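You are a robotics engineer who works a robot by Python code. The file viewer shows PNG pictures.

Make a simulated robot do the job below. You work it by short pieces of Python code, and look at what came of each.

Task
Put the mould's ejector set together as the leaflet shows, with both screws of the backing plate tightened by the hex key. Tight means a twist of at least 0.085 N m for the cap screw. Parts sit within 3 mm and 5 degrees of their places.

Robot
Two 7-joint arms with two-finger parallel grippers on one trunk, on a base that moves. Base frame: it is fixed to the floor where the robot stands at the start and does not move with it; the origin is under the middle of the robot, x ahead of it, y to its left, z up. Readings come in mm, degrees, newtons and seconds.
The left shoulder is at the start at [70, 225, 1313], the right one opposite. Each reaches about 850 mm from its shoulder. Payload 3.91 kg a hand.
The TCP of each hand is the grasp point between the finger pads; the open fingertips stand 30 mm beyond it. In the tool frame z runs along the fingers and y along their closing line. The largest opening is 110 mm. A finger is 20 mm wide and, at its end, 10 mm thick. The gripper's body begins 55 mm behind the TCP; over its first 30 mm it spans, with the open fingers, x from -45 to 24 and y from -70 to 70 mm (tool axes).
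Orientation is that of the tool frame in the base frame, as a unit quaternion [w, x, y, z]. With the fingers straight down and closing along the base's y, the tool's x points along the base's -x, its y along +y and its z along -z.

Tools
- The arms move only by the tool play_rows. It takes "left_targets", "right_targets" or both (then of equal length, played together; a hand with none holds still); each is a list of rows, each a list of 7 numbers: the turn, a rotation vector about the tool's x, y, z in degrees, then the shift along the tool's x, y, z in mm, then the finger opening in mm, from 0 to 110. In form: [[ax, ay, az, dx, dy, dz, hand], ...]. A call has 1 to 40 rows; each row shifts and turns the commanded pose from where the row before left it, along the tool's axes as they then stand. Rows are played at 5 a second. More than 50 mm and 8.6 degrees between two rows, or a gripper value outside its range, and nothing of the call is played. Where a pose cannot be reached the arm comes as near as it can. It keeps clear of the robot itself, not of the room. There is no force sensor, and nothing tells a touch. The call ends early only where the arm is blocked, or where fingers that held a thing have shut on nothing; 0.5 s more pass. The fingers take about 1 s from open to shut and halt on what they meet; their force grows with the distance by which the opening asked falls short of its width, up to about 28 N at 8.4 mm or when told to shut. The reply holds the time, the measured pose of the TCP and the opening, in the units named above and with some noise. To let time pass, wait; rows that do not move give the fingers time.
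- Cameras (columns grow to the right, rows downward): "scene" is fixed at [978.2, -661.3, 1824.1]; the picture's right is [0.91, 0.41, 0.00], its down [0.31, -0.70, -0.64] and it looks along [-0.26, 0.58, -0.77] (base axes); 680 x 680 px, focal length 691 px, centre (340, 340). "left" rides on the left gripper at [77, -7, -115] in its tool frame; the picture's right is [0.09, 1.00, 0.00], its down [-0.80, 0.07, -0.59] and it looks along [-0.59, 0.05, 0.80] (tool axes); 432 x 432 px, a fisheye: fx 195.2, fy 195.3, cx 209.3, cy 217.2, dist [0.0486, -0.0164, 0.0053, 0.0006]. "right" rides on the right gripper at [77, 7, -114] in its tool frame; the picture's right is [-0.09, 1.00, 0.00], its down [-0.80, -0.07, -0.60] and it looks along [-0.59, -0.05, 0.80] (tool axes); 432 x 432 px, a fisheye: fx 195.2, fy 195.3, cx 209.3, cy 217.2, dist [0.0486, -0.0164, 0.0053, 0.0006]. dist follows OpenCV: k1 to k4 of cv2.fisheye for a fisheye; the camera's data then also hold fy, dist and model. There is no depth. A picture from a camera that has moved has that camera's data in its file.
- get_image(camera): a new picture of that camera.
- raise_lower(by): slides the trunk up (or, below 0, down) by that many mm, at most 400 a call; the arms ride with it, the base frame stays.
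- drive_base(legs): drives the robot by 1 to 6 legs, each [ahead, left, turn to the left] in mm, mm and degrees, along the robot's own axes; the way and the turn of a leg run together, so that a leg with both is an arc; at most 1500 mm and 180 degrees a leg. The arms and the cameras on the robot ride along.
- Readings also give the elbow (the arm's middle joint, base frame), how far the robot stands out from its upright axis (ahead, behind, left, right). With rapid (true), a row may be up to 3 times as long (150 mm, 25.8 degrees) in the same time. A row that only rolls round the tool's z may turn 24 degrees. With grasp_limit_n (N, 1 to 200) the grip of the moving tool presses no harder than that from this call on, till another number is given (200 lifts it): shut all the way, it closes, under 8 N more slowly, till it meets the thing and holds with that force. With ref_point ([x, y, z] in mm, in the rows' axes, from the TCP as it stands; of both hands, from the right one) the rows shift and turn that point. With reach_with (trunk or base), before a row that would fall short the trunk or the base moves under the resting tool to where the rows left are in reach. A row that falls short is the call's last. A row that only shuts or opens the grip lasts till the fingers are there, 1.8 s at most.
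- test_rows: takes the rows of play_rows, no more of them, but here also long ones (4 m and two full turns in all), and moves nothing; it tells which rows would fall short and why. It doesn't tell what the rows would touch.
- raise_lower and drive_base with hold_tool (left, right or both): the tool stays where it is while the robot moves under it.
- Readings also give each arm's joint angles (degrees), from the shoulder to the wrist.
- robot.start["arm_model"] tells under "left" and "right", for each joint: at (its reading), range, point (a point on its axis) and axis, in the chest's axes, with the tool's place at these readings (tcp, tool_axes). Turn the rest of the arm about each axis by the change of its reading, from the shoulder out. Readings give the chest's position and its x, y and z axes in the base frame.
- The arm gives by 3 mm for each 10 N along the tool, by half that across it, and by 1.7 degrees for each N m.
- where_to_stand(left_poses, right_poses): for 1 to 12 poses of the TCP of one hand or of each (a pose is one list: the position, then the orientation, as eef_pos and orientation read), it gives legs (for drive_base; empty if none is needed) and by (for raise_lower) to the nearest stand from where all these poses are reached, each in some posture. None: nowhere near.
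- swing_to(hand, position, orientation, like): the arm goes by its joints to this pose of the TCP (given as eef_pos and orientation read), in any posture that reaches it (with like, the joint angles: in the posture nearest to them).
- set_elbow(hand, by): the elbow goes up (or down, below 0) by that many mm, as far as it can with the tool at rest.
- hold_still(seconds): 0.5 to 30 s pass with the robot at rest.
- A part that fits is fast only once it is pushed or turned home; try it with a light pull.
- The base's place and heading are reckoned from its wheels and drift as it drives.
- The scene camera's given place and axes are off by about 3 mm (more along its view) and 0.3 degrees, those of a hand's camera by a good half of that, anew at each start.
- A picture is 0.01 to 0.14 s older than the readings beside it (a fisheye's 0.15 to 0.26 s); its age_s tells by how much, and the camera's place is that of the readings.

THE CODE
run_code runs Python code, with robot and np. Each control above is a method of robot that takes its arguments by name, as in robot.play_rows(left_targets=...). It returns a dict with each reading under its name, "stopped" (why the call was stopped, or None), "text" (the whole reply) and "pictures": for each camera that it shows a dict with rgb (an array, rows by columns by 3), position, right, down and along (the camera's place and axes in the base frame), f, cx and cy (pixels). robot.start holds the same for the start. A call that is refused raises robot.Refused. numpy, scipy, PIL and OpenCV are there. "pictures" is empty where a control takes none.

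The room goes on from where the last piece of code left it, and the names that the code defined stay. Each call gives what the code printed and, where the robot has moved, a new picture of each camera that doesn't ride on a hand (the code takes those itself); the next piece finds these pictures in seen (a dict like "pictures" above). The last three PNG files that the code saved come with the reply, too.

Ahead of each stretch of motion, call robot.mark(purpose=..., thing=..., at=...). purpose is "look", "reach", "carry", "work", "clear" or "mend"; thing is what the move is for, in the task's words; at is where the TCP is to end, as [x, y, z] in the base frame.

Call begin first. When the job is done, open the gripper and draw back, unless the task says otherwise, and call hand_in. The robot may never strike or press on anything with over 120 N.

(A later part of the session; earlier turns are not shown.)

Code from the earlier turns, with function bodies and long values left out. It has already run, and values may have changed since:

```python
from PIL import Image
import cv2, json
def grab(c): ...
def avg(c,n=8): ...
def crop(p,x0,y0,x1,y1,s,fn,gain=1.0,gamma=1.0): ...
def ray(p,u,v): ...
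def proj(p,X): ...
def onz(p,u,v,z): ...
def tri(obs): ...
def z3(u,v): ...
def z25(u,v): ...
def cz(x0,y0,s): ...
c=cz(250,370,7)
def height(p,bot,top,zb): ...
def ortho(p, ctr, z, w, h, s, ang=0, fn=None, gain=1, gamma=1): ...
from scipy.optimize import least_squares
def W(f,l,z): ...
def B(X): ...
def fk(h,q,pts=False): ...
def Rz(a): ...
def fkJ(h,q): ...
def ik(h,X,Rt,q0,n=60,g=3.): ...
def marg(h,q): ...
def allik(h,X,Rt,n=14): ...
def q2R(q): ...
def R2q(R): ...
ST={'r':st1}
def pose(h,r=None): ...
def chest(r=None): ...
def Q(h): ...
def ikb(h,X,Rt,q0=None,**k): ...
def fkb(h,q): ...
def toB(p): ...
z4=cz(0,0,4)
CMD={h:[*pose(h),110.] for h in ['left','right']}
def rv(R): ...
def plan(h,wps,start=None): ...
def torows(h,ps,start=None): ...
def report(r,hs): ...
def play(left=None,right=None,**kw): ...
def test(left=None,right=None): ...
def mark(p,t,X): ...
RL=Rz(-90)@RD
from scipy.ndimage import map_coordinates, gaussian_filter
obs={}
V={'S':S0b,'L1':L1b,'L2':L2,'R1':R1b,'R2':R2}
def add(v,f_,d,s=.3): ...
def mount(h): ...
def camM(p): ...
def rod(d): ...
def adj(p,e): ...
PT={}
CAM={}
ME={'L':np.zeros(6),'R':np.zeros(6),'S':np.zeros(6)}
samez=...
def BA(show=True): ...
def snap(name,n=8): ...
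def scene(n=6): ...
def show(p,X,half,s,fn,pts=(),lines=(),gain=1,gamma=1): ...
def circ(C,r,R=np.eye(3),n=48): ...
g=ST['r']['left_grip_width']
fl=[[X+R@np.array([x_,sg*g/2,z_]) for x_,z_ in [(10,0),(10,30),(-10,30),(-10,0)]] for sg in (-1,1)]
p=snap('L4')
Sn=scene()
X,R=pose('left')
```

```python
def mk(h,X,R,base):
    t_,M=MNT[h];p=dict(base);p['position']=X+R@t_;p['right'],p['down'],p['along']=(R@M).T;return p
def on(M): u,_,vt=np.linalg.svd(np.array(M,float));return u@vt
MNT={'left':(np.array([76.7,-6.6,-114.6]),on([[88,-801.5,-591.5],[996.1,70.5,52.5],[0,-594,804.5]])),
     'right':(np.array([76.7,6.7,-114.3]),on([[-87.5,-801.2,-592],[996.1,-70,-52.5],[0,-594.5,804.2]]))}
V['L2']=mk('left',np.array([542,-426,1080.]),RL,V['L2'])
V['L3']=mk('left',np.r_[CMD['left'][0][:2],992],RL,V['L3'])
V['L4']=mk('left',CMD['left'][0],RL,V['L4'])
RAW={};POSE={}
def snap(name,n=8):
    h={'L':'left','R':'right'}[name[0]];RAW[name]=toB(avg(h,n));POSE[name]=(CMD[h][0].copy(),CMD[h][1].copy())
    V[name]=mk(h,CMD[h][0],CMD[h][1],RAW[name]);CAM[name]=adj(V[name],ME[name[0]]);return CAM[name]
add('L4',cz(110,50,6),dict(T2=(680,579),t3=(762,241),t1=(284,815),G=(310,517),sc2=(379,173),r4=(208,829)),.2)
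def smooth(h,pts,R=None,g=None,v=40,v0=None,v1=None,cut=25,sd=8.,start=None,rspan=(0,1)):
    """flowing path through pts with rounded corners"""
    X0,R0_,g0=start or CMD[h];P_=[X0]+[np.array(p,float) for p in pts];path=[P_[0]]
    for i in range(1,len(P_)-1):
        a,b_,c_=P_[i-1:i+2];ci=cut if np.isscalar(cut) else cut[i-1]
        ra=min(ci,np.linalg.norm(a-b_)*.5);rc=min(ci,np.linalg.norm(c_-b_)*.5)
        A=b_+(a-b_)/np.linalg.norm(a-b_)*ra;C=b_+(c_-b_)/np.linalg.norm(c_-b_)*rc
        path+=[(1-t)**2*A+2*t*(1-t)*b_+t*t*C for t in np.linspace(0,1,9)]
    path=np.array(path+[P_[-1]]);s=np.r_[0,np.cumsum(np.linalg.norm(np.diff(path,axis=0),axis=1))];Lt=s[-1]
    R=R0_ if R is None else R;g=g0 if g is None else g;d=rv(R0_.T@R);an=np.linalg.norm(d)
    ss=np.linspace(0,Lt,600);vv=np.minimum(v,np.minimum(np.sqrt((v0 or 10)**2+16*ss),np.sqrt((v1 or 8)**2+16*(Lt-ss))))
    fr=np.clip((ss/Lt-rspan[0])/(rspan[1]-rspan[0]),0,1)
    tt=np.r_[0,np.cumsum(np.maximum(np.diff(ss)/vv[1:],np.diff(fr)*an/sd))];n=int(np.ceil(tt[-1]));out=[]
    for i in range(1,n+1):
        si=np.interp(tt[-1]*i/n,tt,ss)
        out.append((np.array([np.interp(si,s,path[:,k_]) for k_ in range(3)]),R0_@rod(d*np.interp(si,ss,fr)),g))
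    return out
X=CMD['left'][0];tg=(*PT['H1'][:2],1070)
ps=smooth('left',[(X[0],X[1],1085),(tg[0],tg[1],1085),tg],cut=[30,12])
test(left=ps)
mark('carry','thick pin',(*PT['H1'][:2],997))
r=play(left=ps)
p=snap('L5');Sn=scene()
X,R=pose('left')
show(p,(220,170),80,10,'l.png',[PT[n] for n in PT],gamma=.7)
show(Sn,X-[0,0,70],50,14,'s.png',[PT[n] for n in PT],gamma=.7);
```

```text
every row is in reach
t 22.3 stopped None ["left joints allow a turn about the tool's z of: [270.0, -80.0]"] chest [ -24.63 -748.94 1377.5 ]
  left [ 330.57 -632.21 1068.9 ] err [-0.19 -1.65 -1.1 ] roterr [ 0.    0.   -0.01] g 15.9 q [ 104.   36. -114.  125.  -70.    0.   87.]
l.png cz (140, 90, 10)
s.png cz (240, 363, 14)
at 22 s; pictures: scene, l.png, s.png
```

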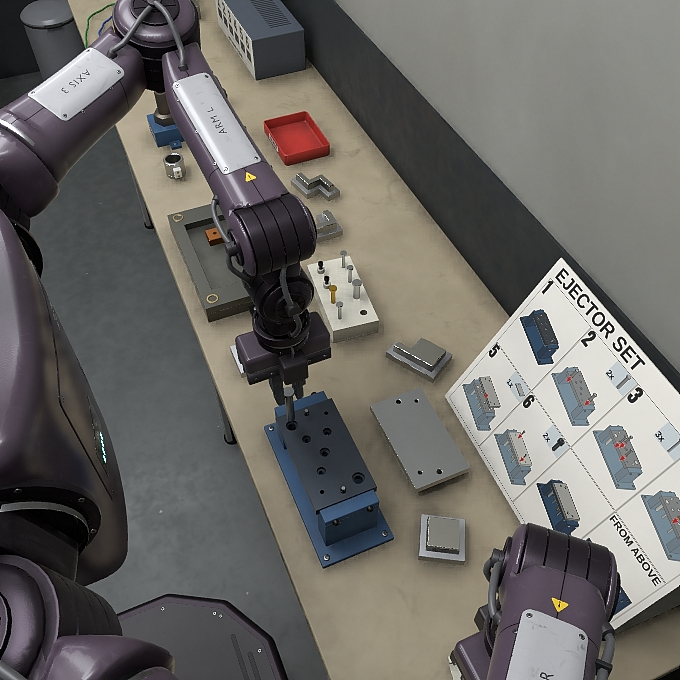

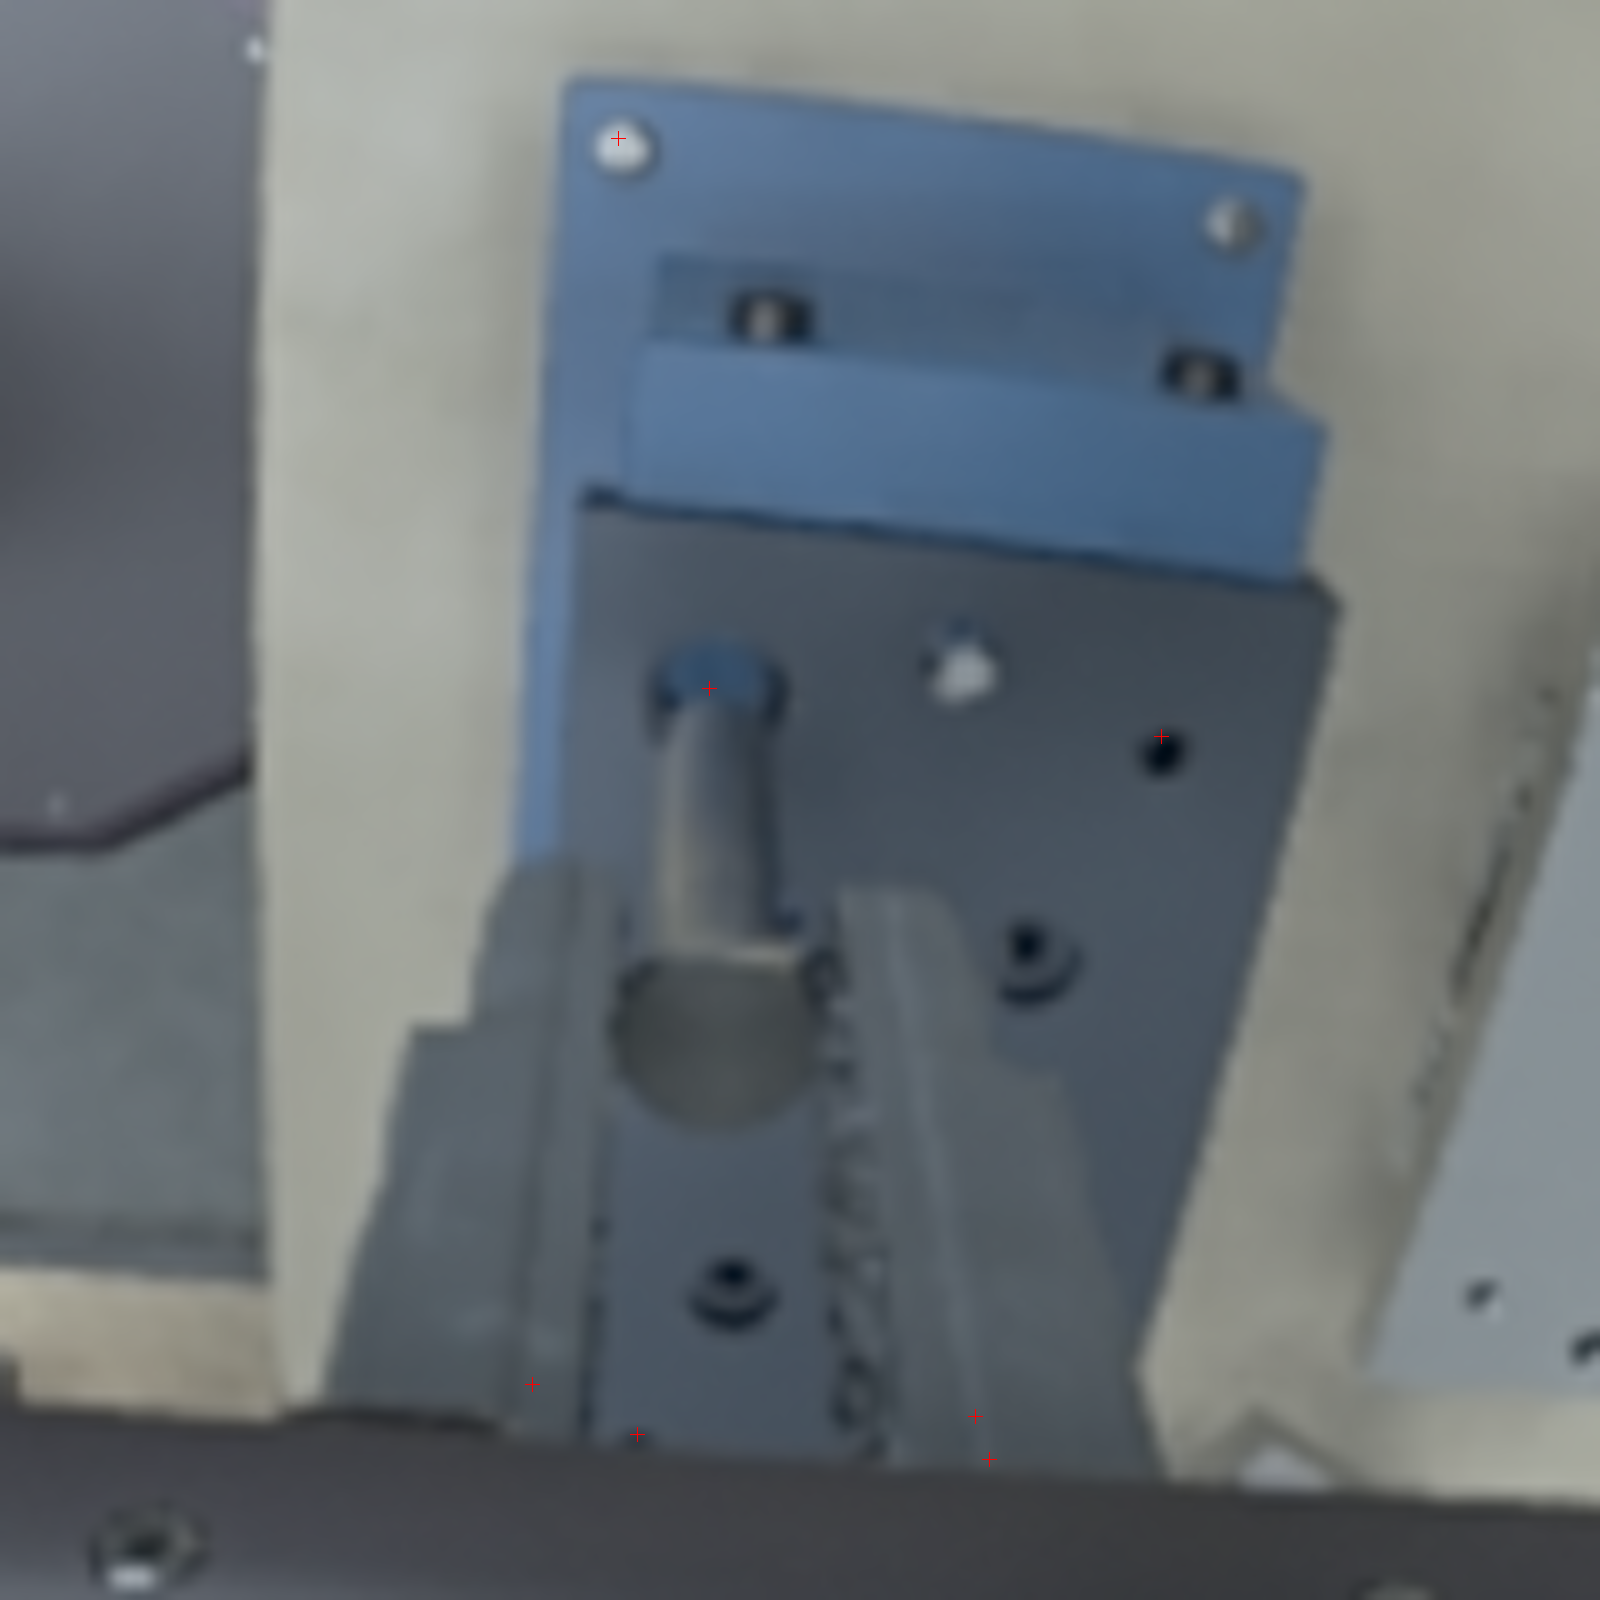

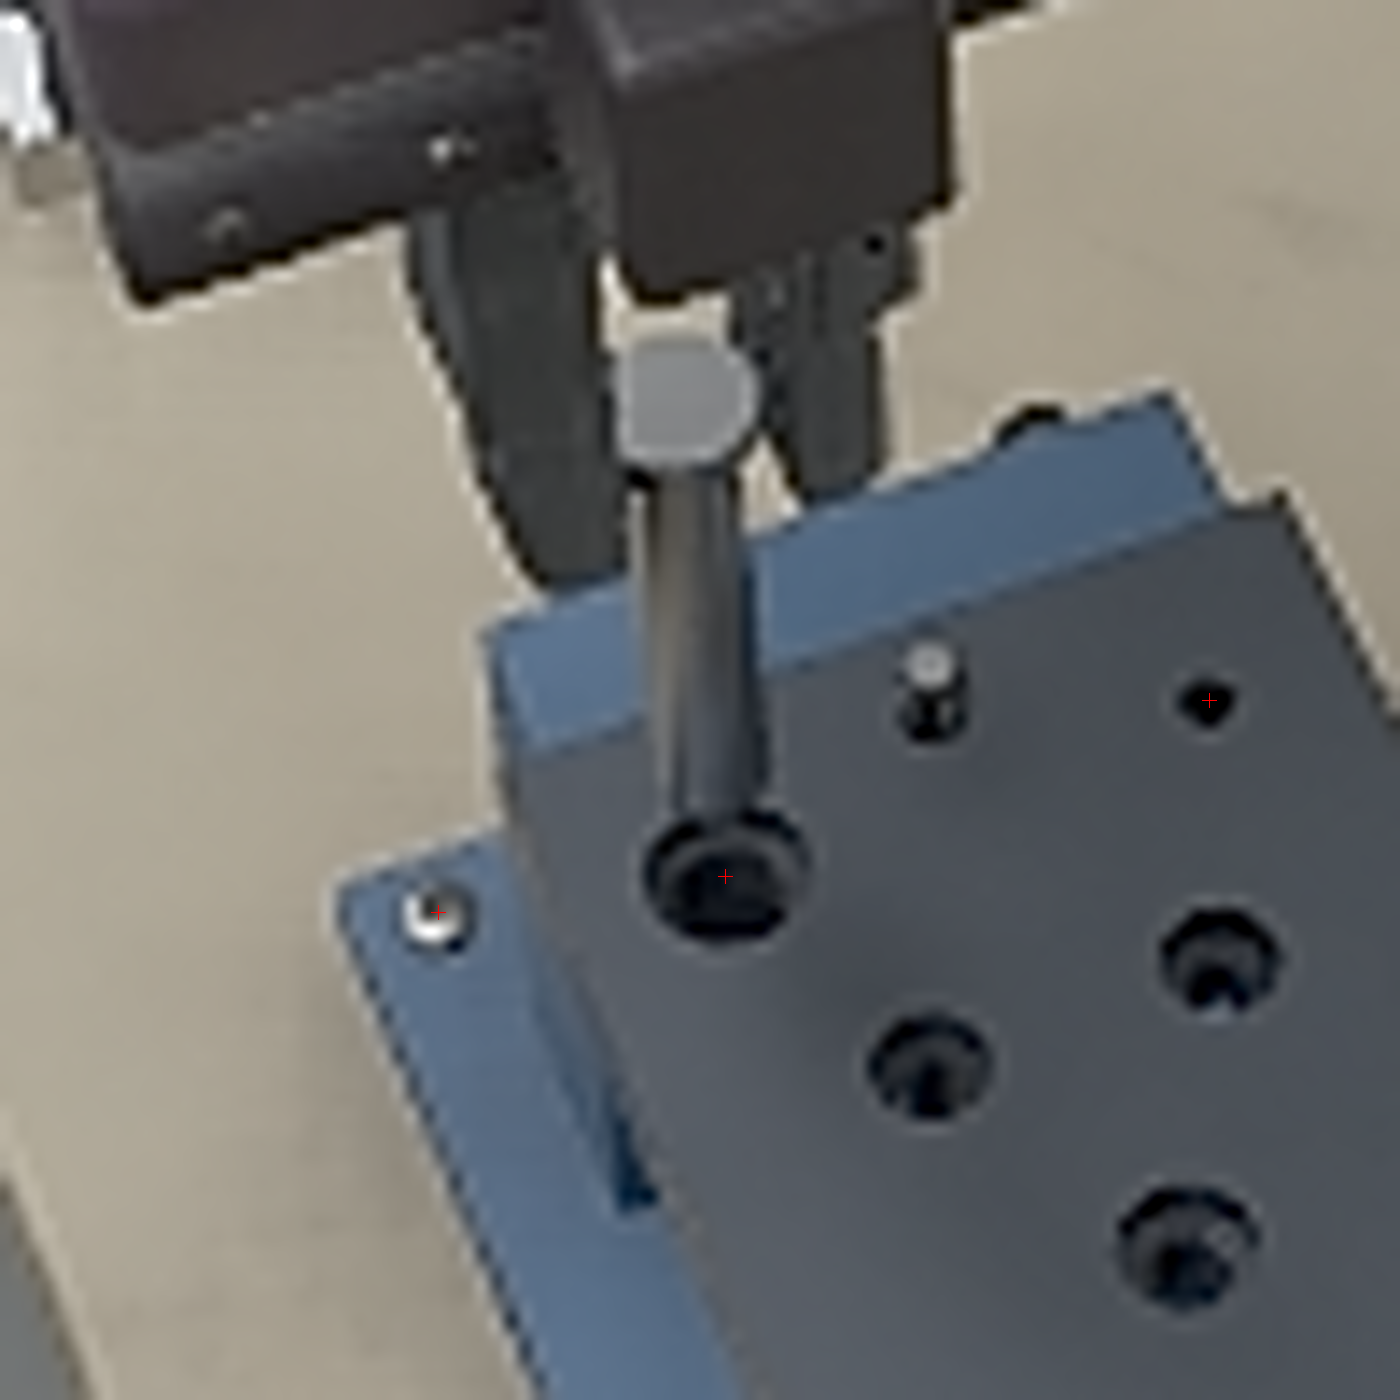

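```python
def edges(p,Xs,Ns,w=2.0,pol=0,thr=1.5):
    """Xs: 3D pts, Ns: (tangent, outward) 3D; returns image pts, normals, strength"""
    T_,O_=Ns;u=proj(p,Xs);t=proj(p,Xs+.1*T_)-u;n=np.c_[t[:,1],-t[:,0]];n/=np.linalg.norm(n,axis=1)[:,None]
    n*=np.sign(np.sum(n*(proj(p,Xs+.1*O_)-u),1))[:,None]
    d=np.arange(-w-.5,w+.51,.1);pp=u[:,None]+d[None,:,None]*n[:,None]
    pr=np.stack([map_coordinates(p['rgb'][...,ch].astype(float),[pp[...,1],pp[...,0]],order=3,mode='nearest') for ch in range(3)],-1)
    df=pr[:,10:]-pr[:,:-10];dd=d[5:-5]
    g=np.linalg.norm(df,axis=-1)/1.73 if pol==0 else pol*df.mean(-1)
    i=g.argmax(1);st=g[np.arange(len(i)),i];ok=(i>0)&(i<len(dd)-1)&(st>thr)
    return u+dd[i][:,None]*n,n,st*ok
def fitcirc(p,C,r,pol=0,w=1.3,arc=(0,360),fixr=False):
    a=np.radians(np.linspace(*arc,48,endpoint=False));O_=np.c_[np.cos(a),np.sin(a),0*a];T_=np.c_[-np.sin(a),np.cos(a),0*a]
    x=np.array([C[0],C[1],r],float);f_=lambda x:np.array([x[0],x[1],C[2]])+x[2]*O_
    for it in range(3):
        u,n,st=edges(p,f_(x),(T_,O_),w if it==0 else 1.0,pol);m=st>0
        s=least_squares(lambda x:np.r_[np.sum((proj(p,f_(x))-u)*n,1)[m],(x[2]-r)*(30 if fixr else .1)],x,loss='soft_l1',f_scale=.2);x=s.x
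    return np.array([x[0],x[1],C[2]]),x[2],m.sum(),np.std(s.fun)
HS=dict(H1=(293,388,9),H2=(758,755,9),h1=(394,485,6.5),h2=(540,433,6.5),hG=(523,575,7.5),h3=(499,707,6.5),s1=(533,301,3),s2=(504,853,3))
for n,(u,v,rr) in HS.items():
    C,r_,m,sd=fitcirc(CAM['S'],onz(CAM['S'],*c(u,v),964.4),rr,pol=1);print(n,C,round(r_,2),m,round(sd,2))
    obs[('S',n)]=(*proj(CAM['S'],C),.12);PT[n]=C
add('S',c,dict(d1=(394,284),d2=(653,824)),.2)
add('L1',z4,dict(h1=(525,424),h2=(527,483),hG=(476,455),h3=(430,428),d1=(596,455),d2=(362,465),b2=(711,510)))
add('R1',z4,dict(h1=(1200,521),h2=(1196,572),hG=(1154,546),h3=(1116,519),d1=(1261,551),d2=(1053,549)))
add('L5',cz(140,90,10),dict(b1=(625,150),b2=(1236,227),d1=(965,675),s1=(1163,753),h2=(1035,964),h3=(733,1295)),.2)
BA()
p=CAM['L5']
im=show(p,PT['H1'],30,24,'l.png',[PT['H1']],[circ(PT['H1'],9),circ(PT['H1']-[0,0,4],6.3),circ(PT['H1']-[0,0,12],6.3)],gain=2.5,gamma=.8)
Sn={**CAM['S'],'rgb':Sn['rgb']}
show(Sn,PT['H1']+[0,0,40],30,24,'s.png',[PT['H1']],[circ(PT['H1'],9),circ(PT['H1']-[0,0,4],6.3)],gain=2,gamma=.8);
```

```text
H1 [ 331.1  -630.29  964.4 ] 8.72 48 0.13
H2 [ 384.39 -747.47  964.4 ] 8.88 46 0.22
h1 [ 341.83 -660.67  964.4 ] 6.3 48 0.12
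h2 [ 374.01 -660.73  964.4 ] 6.14 48 0.18
hG [ 357.7  -690.89  964.4 ] 7.19 47 0.24
h3 [ 341.5  -716.85  964.4 ] 6.32 44 0.27
s1 [ 385.08 -630.9   964.4 ] 2.82 48 0.09
s2 [ 330.15 -746.85  964.4 ] 2.86 48 0.08
cost 43.71887712163917 140 {'L': array([-1.33, -0.29, -1.38, -0.17, -0.08, -0.11]), 'R': array([ 0.03,  0.15,  1.18, -0.16,  0.16, -0.03]), 'S': array([-0.24, -4.18,  5.08,  0.06,  0.08,  0.25])}
L1 [-0.11  0.29 -0.52 -0.06 -0.04  0.01] rms 0.3
L2 [ 0.98  0.37 -0.29 -0.09  0.04  0.  ] rms 0.17
R1 [ 0.    0.02  0.18 -0.04  0.04 -0.01] rms 0.25
L3 [-0.44  0.45  0.11 -0.04 -0.04 -0.07] rms 0.06
L4 [-0.46 -0.53  0.79  0.06  0.01  0.05] rms 0.11
L5 [ 0.   -0.72 -0.22  0.09  0.01 -0.02] rms 0.07
{'G': [501.8, -384.0, 949.1], 'H1': [331.5, -630.7, 966.0], 'H2': [385.0, -747.3, 966.0], 'T1': [541.0, -428.7, 949.3], 'T2': [545.5, -388.6, 949.3], 'b1': [313.5, -573.5, 886.8], 'b2': [403.6, -573.7, 886.8], 'b3': [312.3, -804.0, 886.8], 'b4': [402.0, -804.6, 886.8], 'd1': [358.4, -621.0, 975.3], 'd2': [358.2, -756.7, 974.4], 'g3': [305.5, -295.0, 918.8], 'g4': [445.1, -295.5, 918.8], 'h1': [342.4, -660.9, 966.0], 'h2': [374.6, -660.9, 966.1], 'h3': [342.1, -716.9, 966.0], 'hG': [358.3, -690.9, 966.0], 'o': [360.4, -124.4, 914.2], 'r1': [493.4, -277.5, 912.7], 'r2': [577.4, -286.8, 912.7], 'r3': [558.7, -455.8, 912.7], 'r4': [474.6, -446.6, 912.7], 's1': [385.5, -631.0, 966.0], 's2': [330.9, -746.9, 966.0], 'sc1': [510.8, -304.7, 935.8], 'sc2': [506.4, -343.9, 935.8], 't1': [497.5, -423.5, 949.7], 't3': [549.9, -348.9, 949.7], 't4': [554.4, -309.6, 949.8]}
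l.png cz (181, 130, 24)
s.png cz (260, 380, 24)
at 22 s; pictures: l.png, s.png
```

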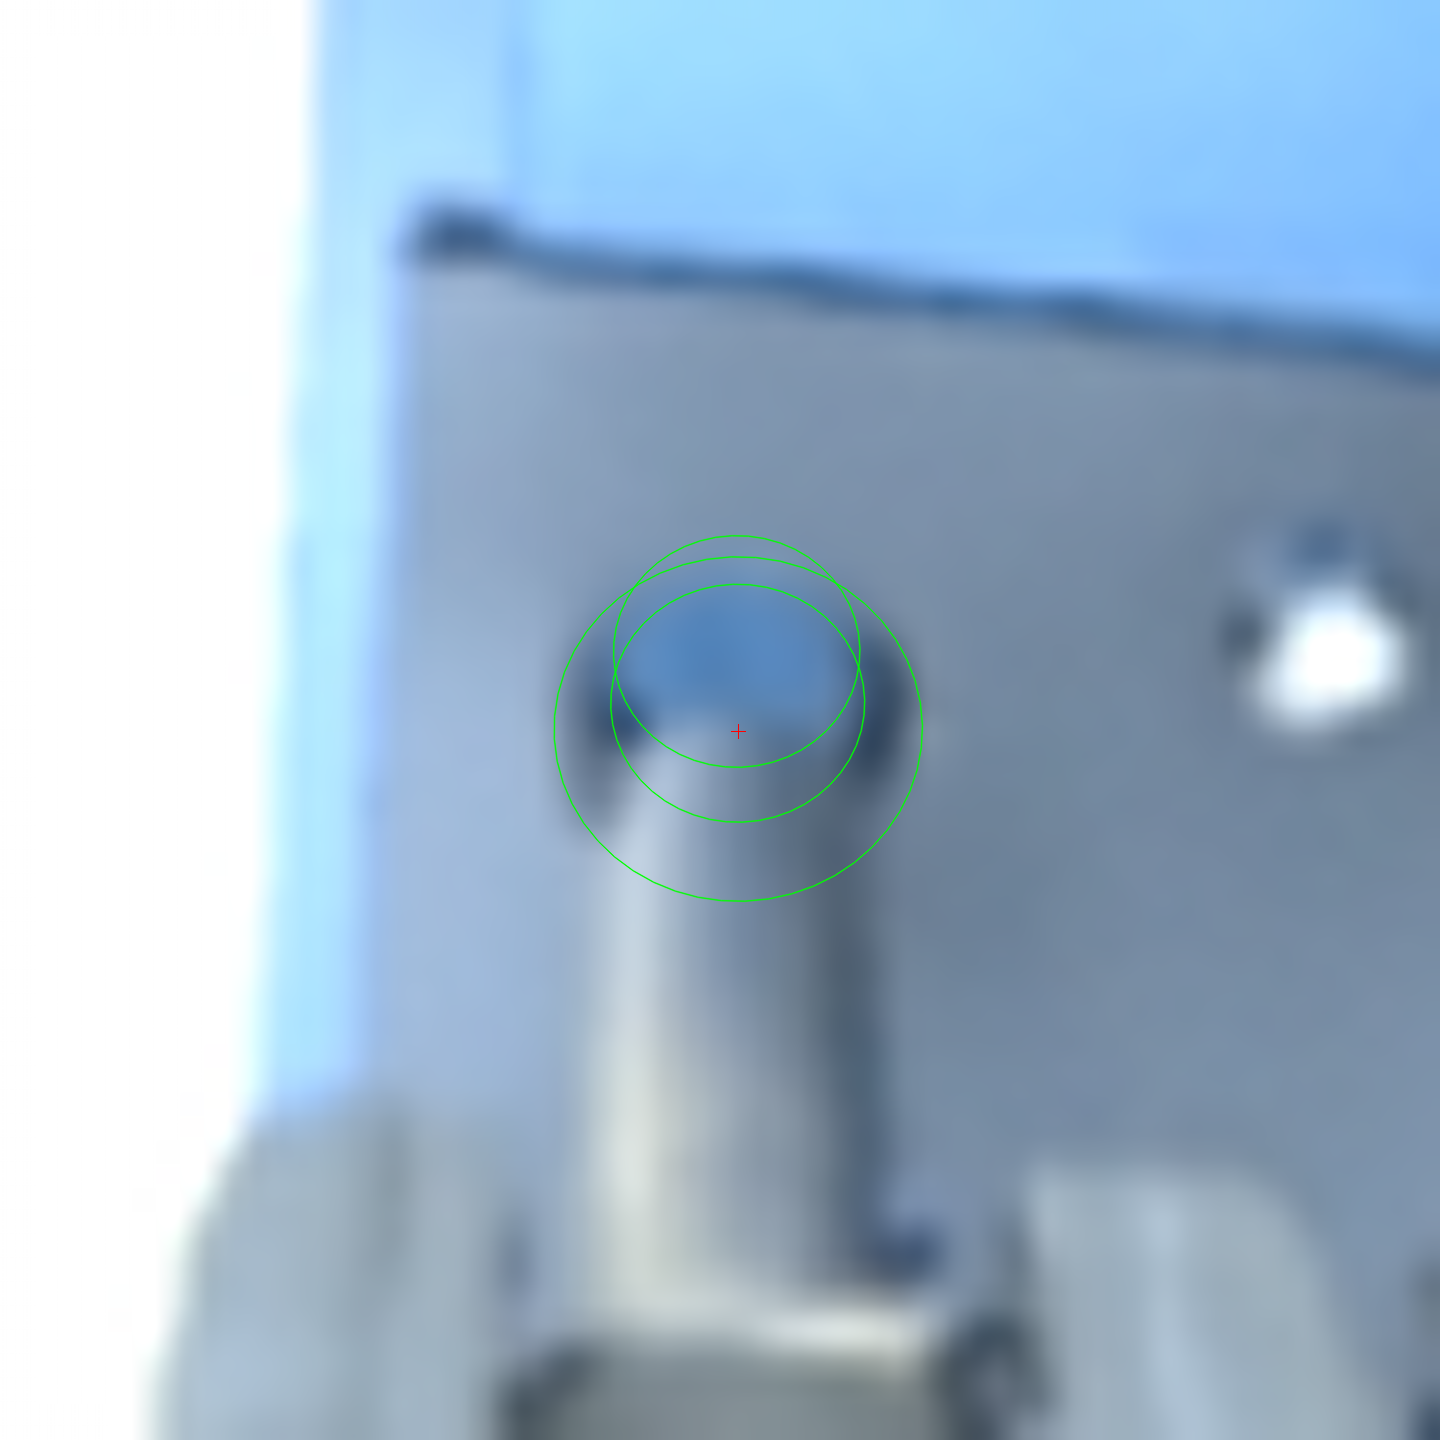

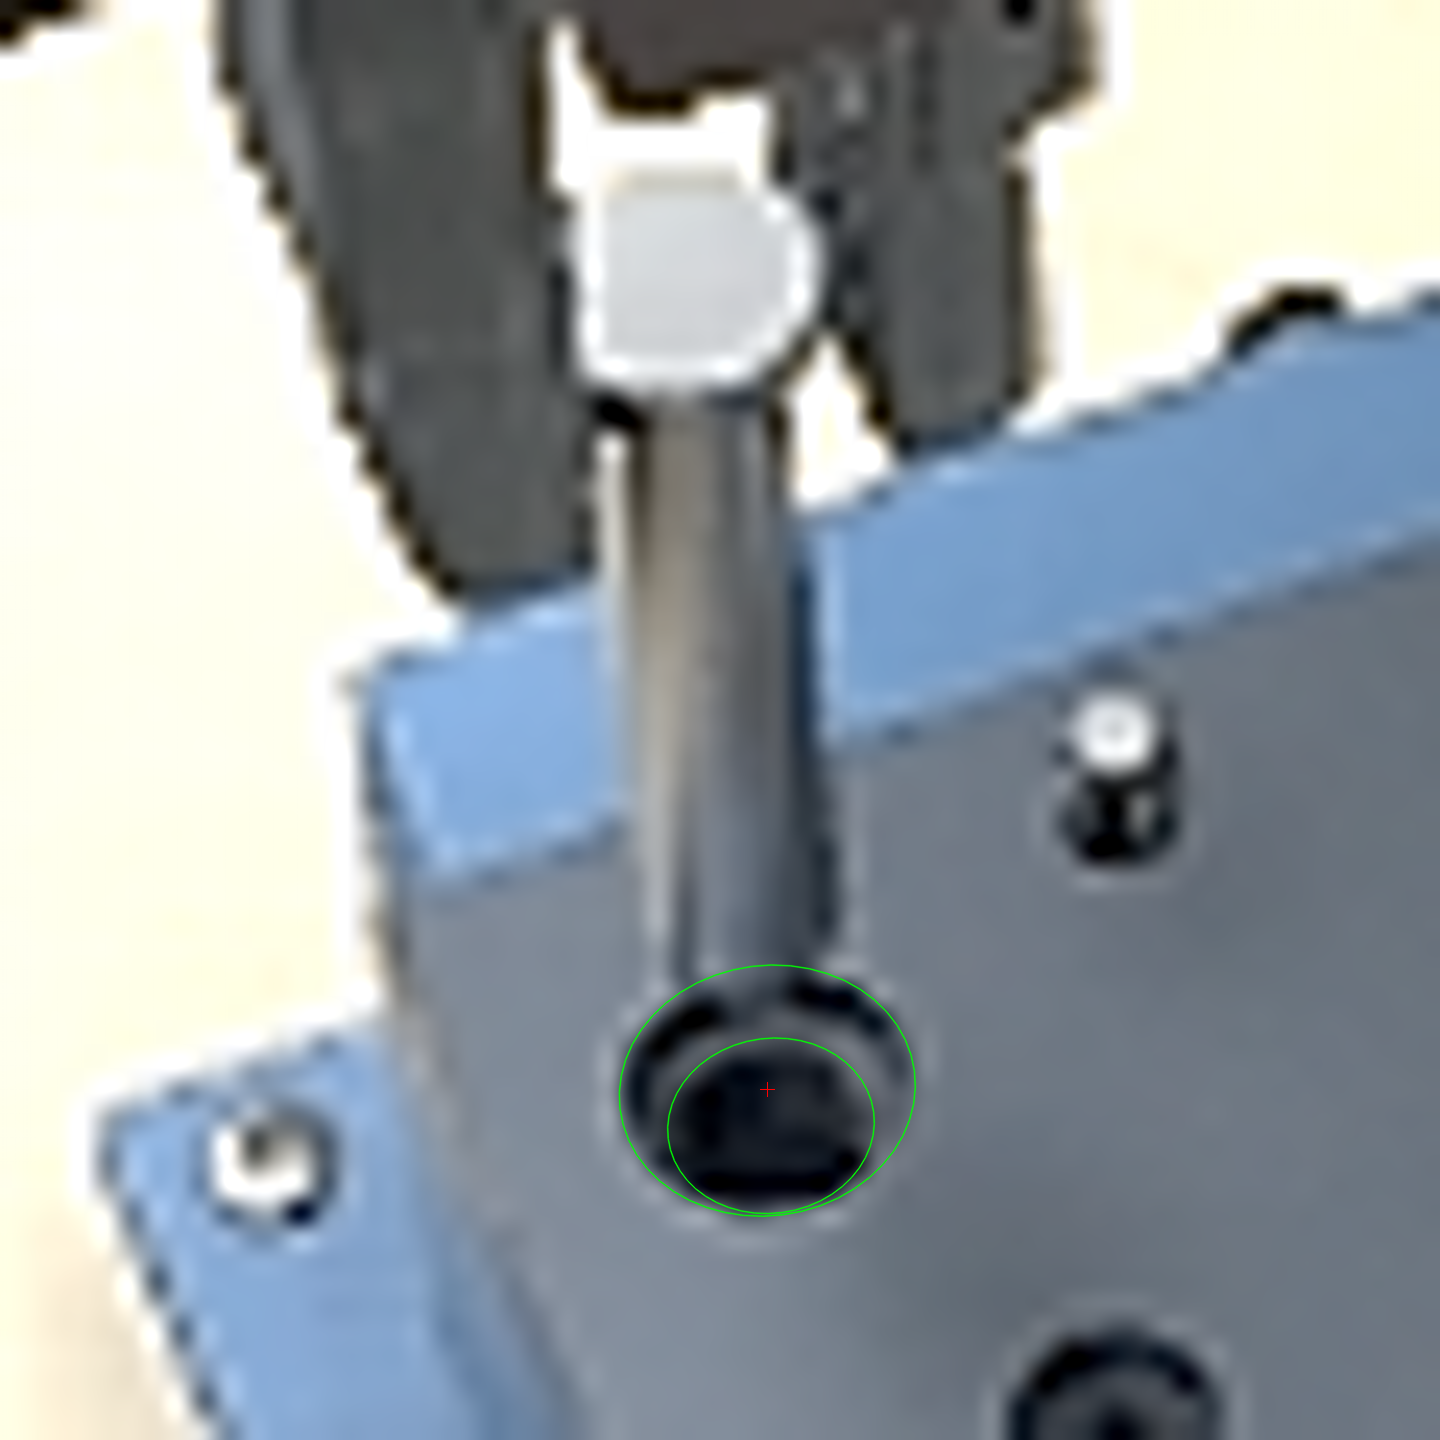

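```python
FM=dict(H1=(-27,58),H2=(27,-58),h1=(-16,28),h2=(16,28),h3=(-16,-28),hG=(0,-2),s1=(27,58),s2=(-27,-58))
def fixfit():
    s=least_squares(lambda x:np.ravel([x[:2]+Rz(x[2])[:2,:2]@FM[n]-PT[n][:2] for n in FM]),[358,-689,0]);print('fix',s.x,s.fun.std())
    ZT=np.mean([PT[n][2] for n in FM]);FX={n:np.r_[s.x[:2]+Rz(s.x[2])[:2,:2]@m,ZT] for n,m in {**FM,'d1':(0,68),'d2':(0,-68),'c':(0,0)}.items()}
    return FX,ZT,s.x[2]
FX,ZT,FA=fixfit()
Hd,e=tri([(p,*cz(140,90,10)(716,1040)),(Sn,*cz(260,380,24)(688,277))]);print(Hd,e)
C1=fitcirc(p,Hd,8,pol=1,fixr=True);C2=fitcirc(Sn,Hd,8,pol=-1,arc=(-130,50),fixr=True);print(C1,C2)
Hd,e=tri([(p,*proj(p,C1[0])),(Sn,*proj(Sn,C2[0]))]);print(Hd,e,Hd-CMD['left'][0],Hd-FX['H1'])
def pinl(p,Hd,Tp,r,rh,ch=1.):
    ax=(Hd-Tp)/np.linalg.norm(Hd-Tp);s=np.cross(ax,Tp-p['position']);s/=np.linalg.norm(s)
    return [circ(Hd,rh),circ(Tp,r-ch),[Hd+s*r,Tp+s*r+ax*2*ch],[Hd-s*r,Tp-s*r+ax*2*ch]]
Tp=Hd-[0,0,66]
a=show(p,Hd-[0,0,25],(20,30),22,None,[],pinl(p,Hd,Tp,6,8,2),gain=2.2,gamma=.8)
b_=show(Sn,Hd-[0,0,35],(20,30),22,None,[],pinl(Sn,Hd,Tp,6,8,2),gain=1.7,gamma=.8)
Image.fromarray(np.hstack([a,b_])).save('a.png')
```

```text
fix [ 358.28 -688.94   -0.29] 0.09282413150956999
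[ 331.45 -629.28 1049.07] [array([0.88, 0.21]), array([-0.51,  0.16])]
(array([ 331.03, -629.86, 1049.07]), np.float64(8.005038948967206), np.int64(34), np.float64(0.2961496270574238)) (array([ 331.88, -628.95, 1049.07]), np.float64(8.000600412830916), np.int64(46), np.float64(0.192322612793345))
[ 331.35 -629.48 1049.86] [array([0.45, 0.11]), array([-0.26,  0.08])] [  0.59   1.08 -20.14] [-0.22  1.33 83.84]
at 22 s; pictures: a.png
```

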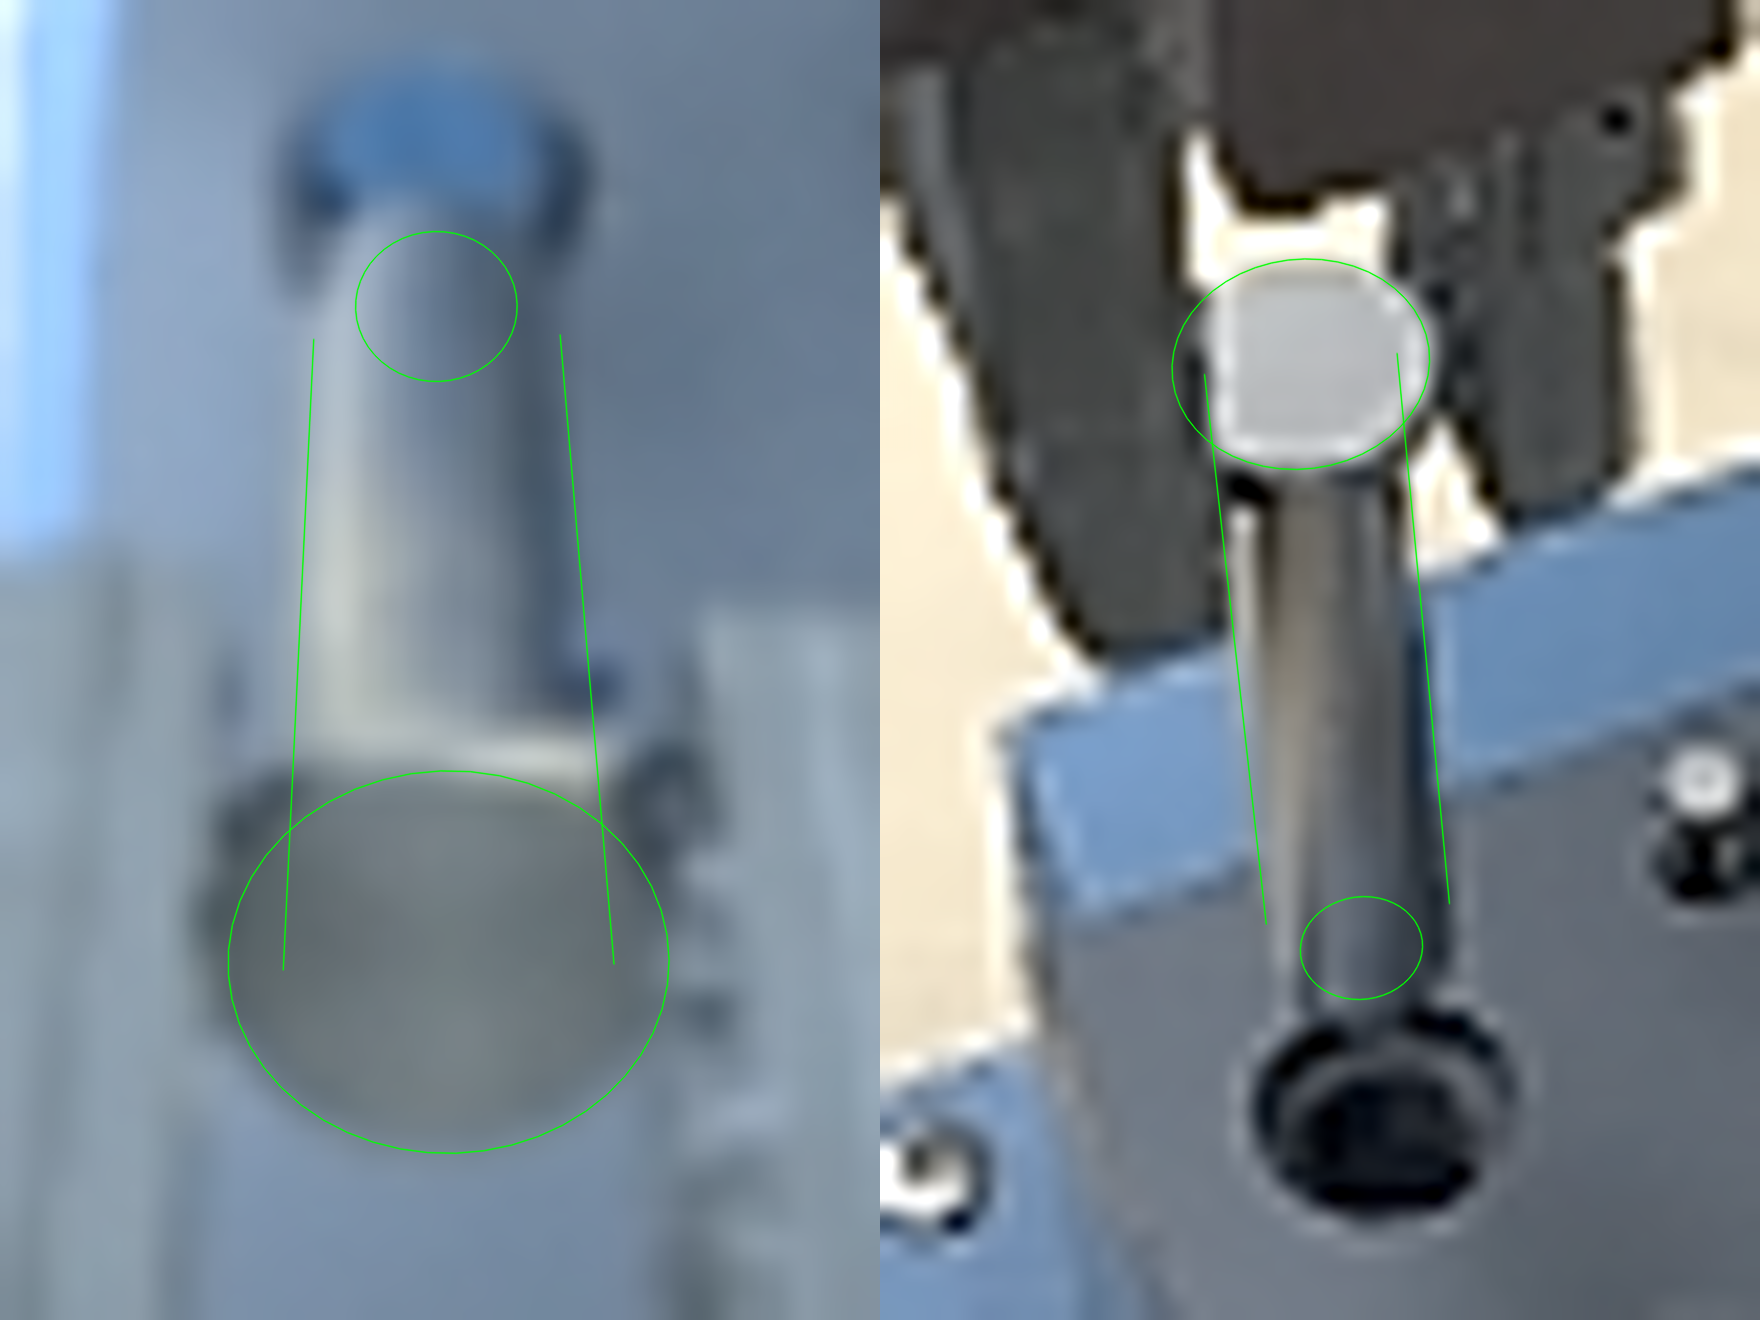

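```python
X=CMD['left'][0]+[0.3,-1.0,0]
r=play(left=plan('left',[((X[0],X[1],1059),None,None,6),((X[0],X[1],1044),None,None,3.8),((X[0],X[1],998.5),None,None,9)]))
p=snap('L6');Sn=scene()
def two(p,Sn,X,l1=(),l2=(),half=(32,36),s=13,g1=1.8,g2=1.5,fn='a.png',pts=()):
    a=show(p,X,half,s,None,pts,l1,gain=g1,gamma=.8);b_=show(Sn,X,half,s,None,pts,l2,gain=g2,gamma=.8)
    Image.fromarray(np.hstack([a,b_])).save(fn)
Hd=FX['H1']+[0,0,998.5-20.1-ZT]
C1=fitcirc(p,Hd,8,pol=1,fixr=True);C2=fitcirc(Sn,Hd,8,pol=-1,arc=(-130,50),fixr=True);print(C1,C2)
Hd,e=tri([(p,*proj(p,C1[0])),(Sn,*proj(Sn,C2[0]))]);print(Hd,e,Hd-CMD['left'][0],Hd-FX['H1'])
HR=dict(H1=8.8,H2=8.8,h1=6.3,h2=6.3,h3=6.3,hG=7.2,s1=2.9,s2=2.9)
def fixl(): return [circ(FX[n],HR[n]) for n in HR]+[[FX['c']+Rz(FA)@np.array([45*np.clip(2*np.cos(t),-1,1),80*np.clip(2*np.sin(t),-1,1),0]) for t in np.linspace(0,2*np.pi,97)]]
show(p,(240,170),100,8,'l.png',[],fixl(),gamma=.7,gain=1.4)
two(p,Sn,Hd,[circ(Hd,8)],[circ(Hd,8)])
```

```text
t 24.9 stopped None ["left joints allow a turn about the tool's z of: [260.0, -90.0]"] chest [ -24.89 -748.22 1378.1 ]
  left [ 330.77 -632.43  999.6 ] err [-0.29 -0.87  1.1 ] roterr [ 0.    0.   -0.01] g 15.9 q [  95.   32. -120.  118.  -64.   -8.   83.]
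(array([ 331.71, -631.7 ,  978.4 ]), np.float64(8.000395409535637), np.int64(10), np.float64(0.2906054949924155)) (array([ 332.36, -631.15,  978.4 ]), np.float64(8.000965995745695), np.int64(48), np.float64(0.19628274603300422))
[ 331.97 -631.46  978.9 ] [array([0.36, 0.08]), array([-0.2 ,  0.07])] [  0.91   0.1  -19.6 ] [ 0.4  -0.65 12.89]
l.png cz (140, 70, 8)
at 25 s; pictures: scene, l.png, a.png
```

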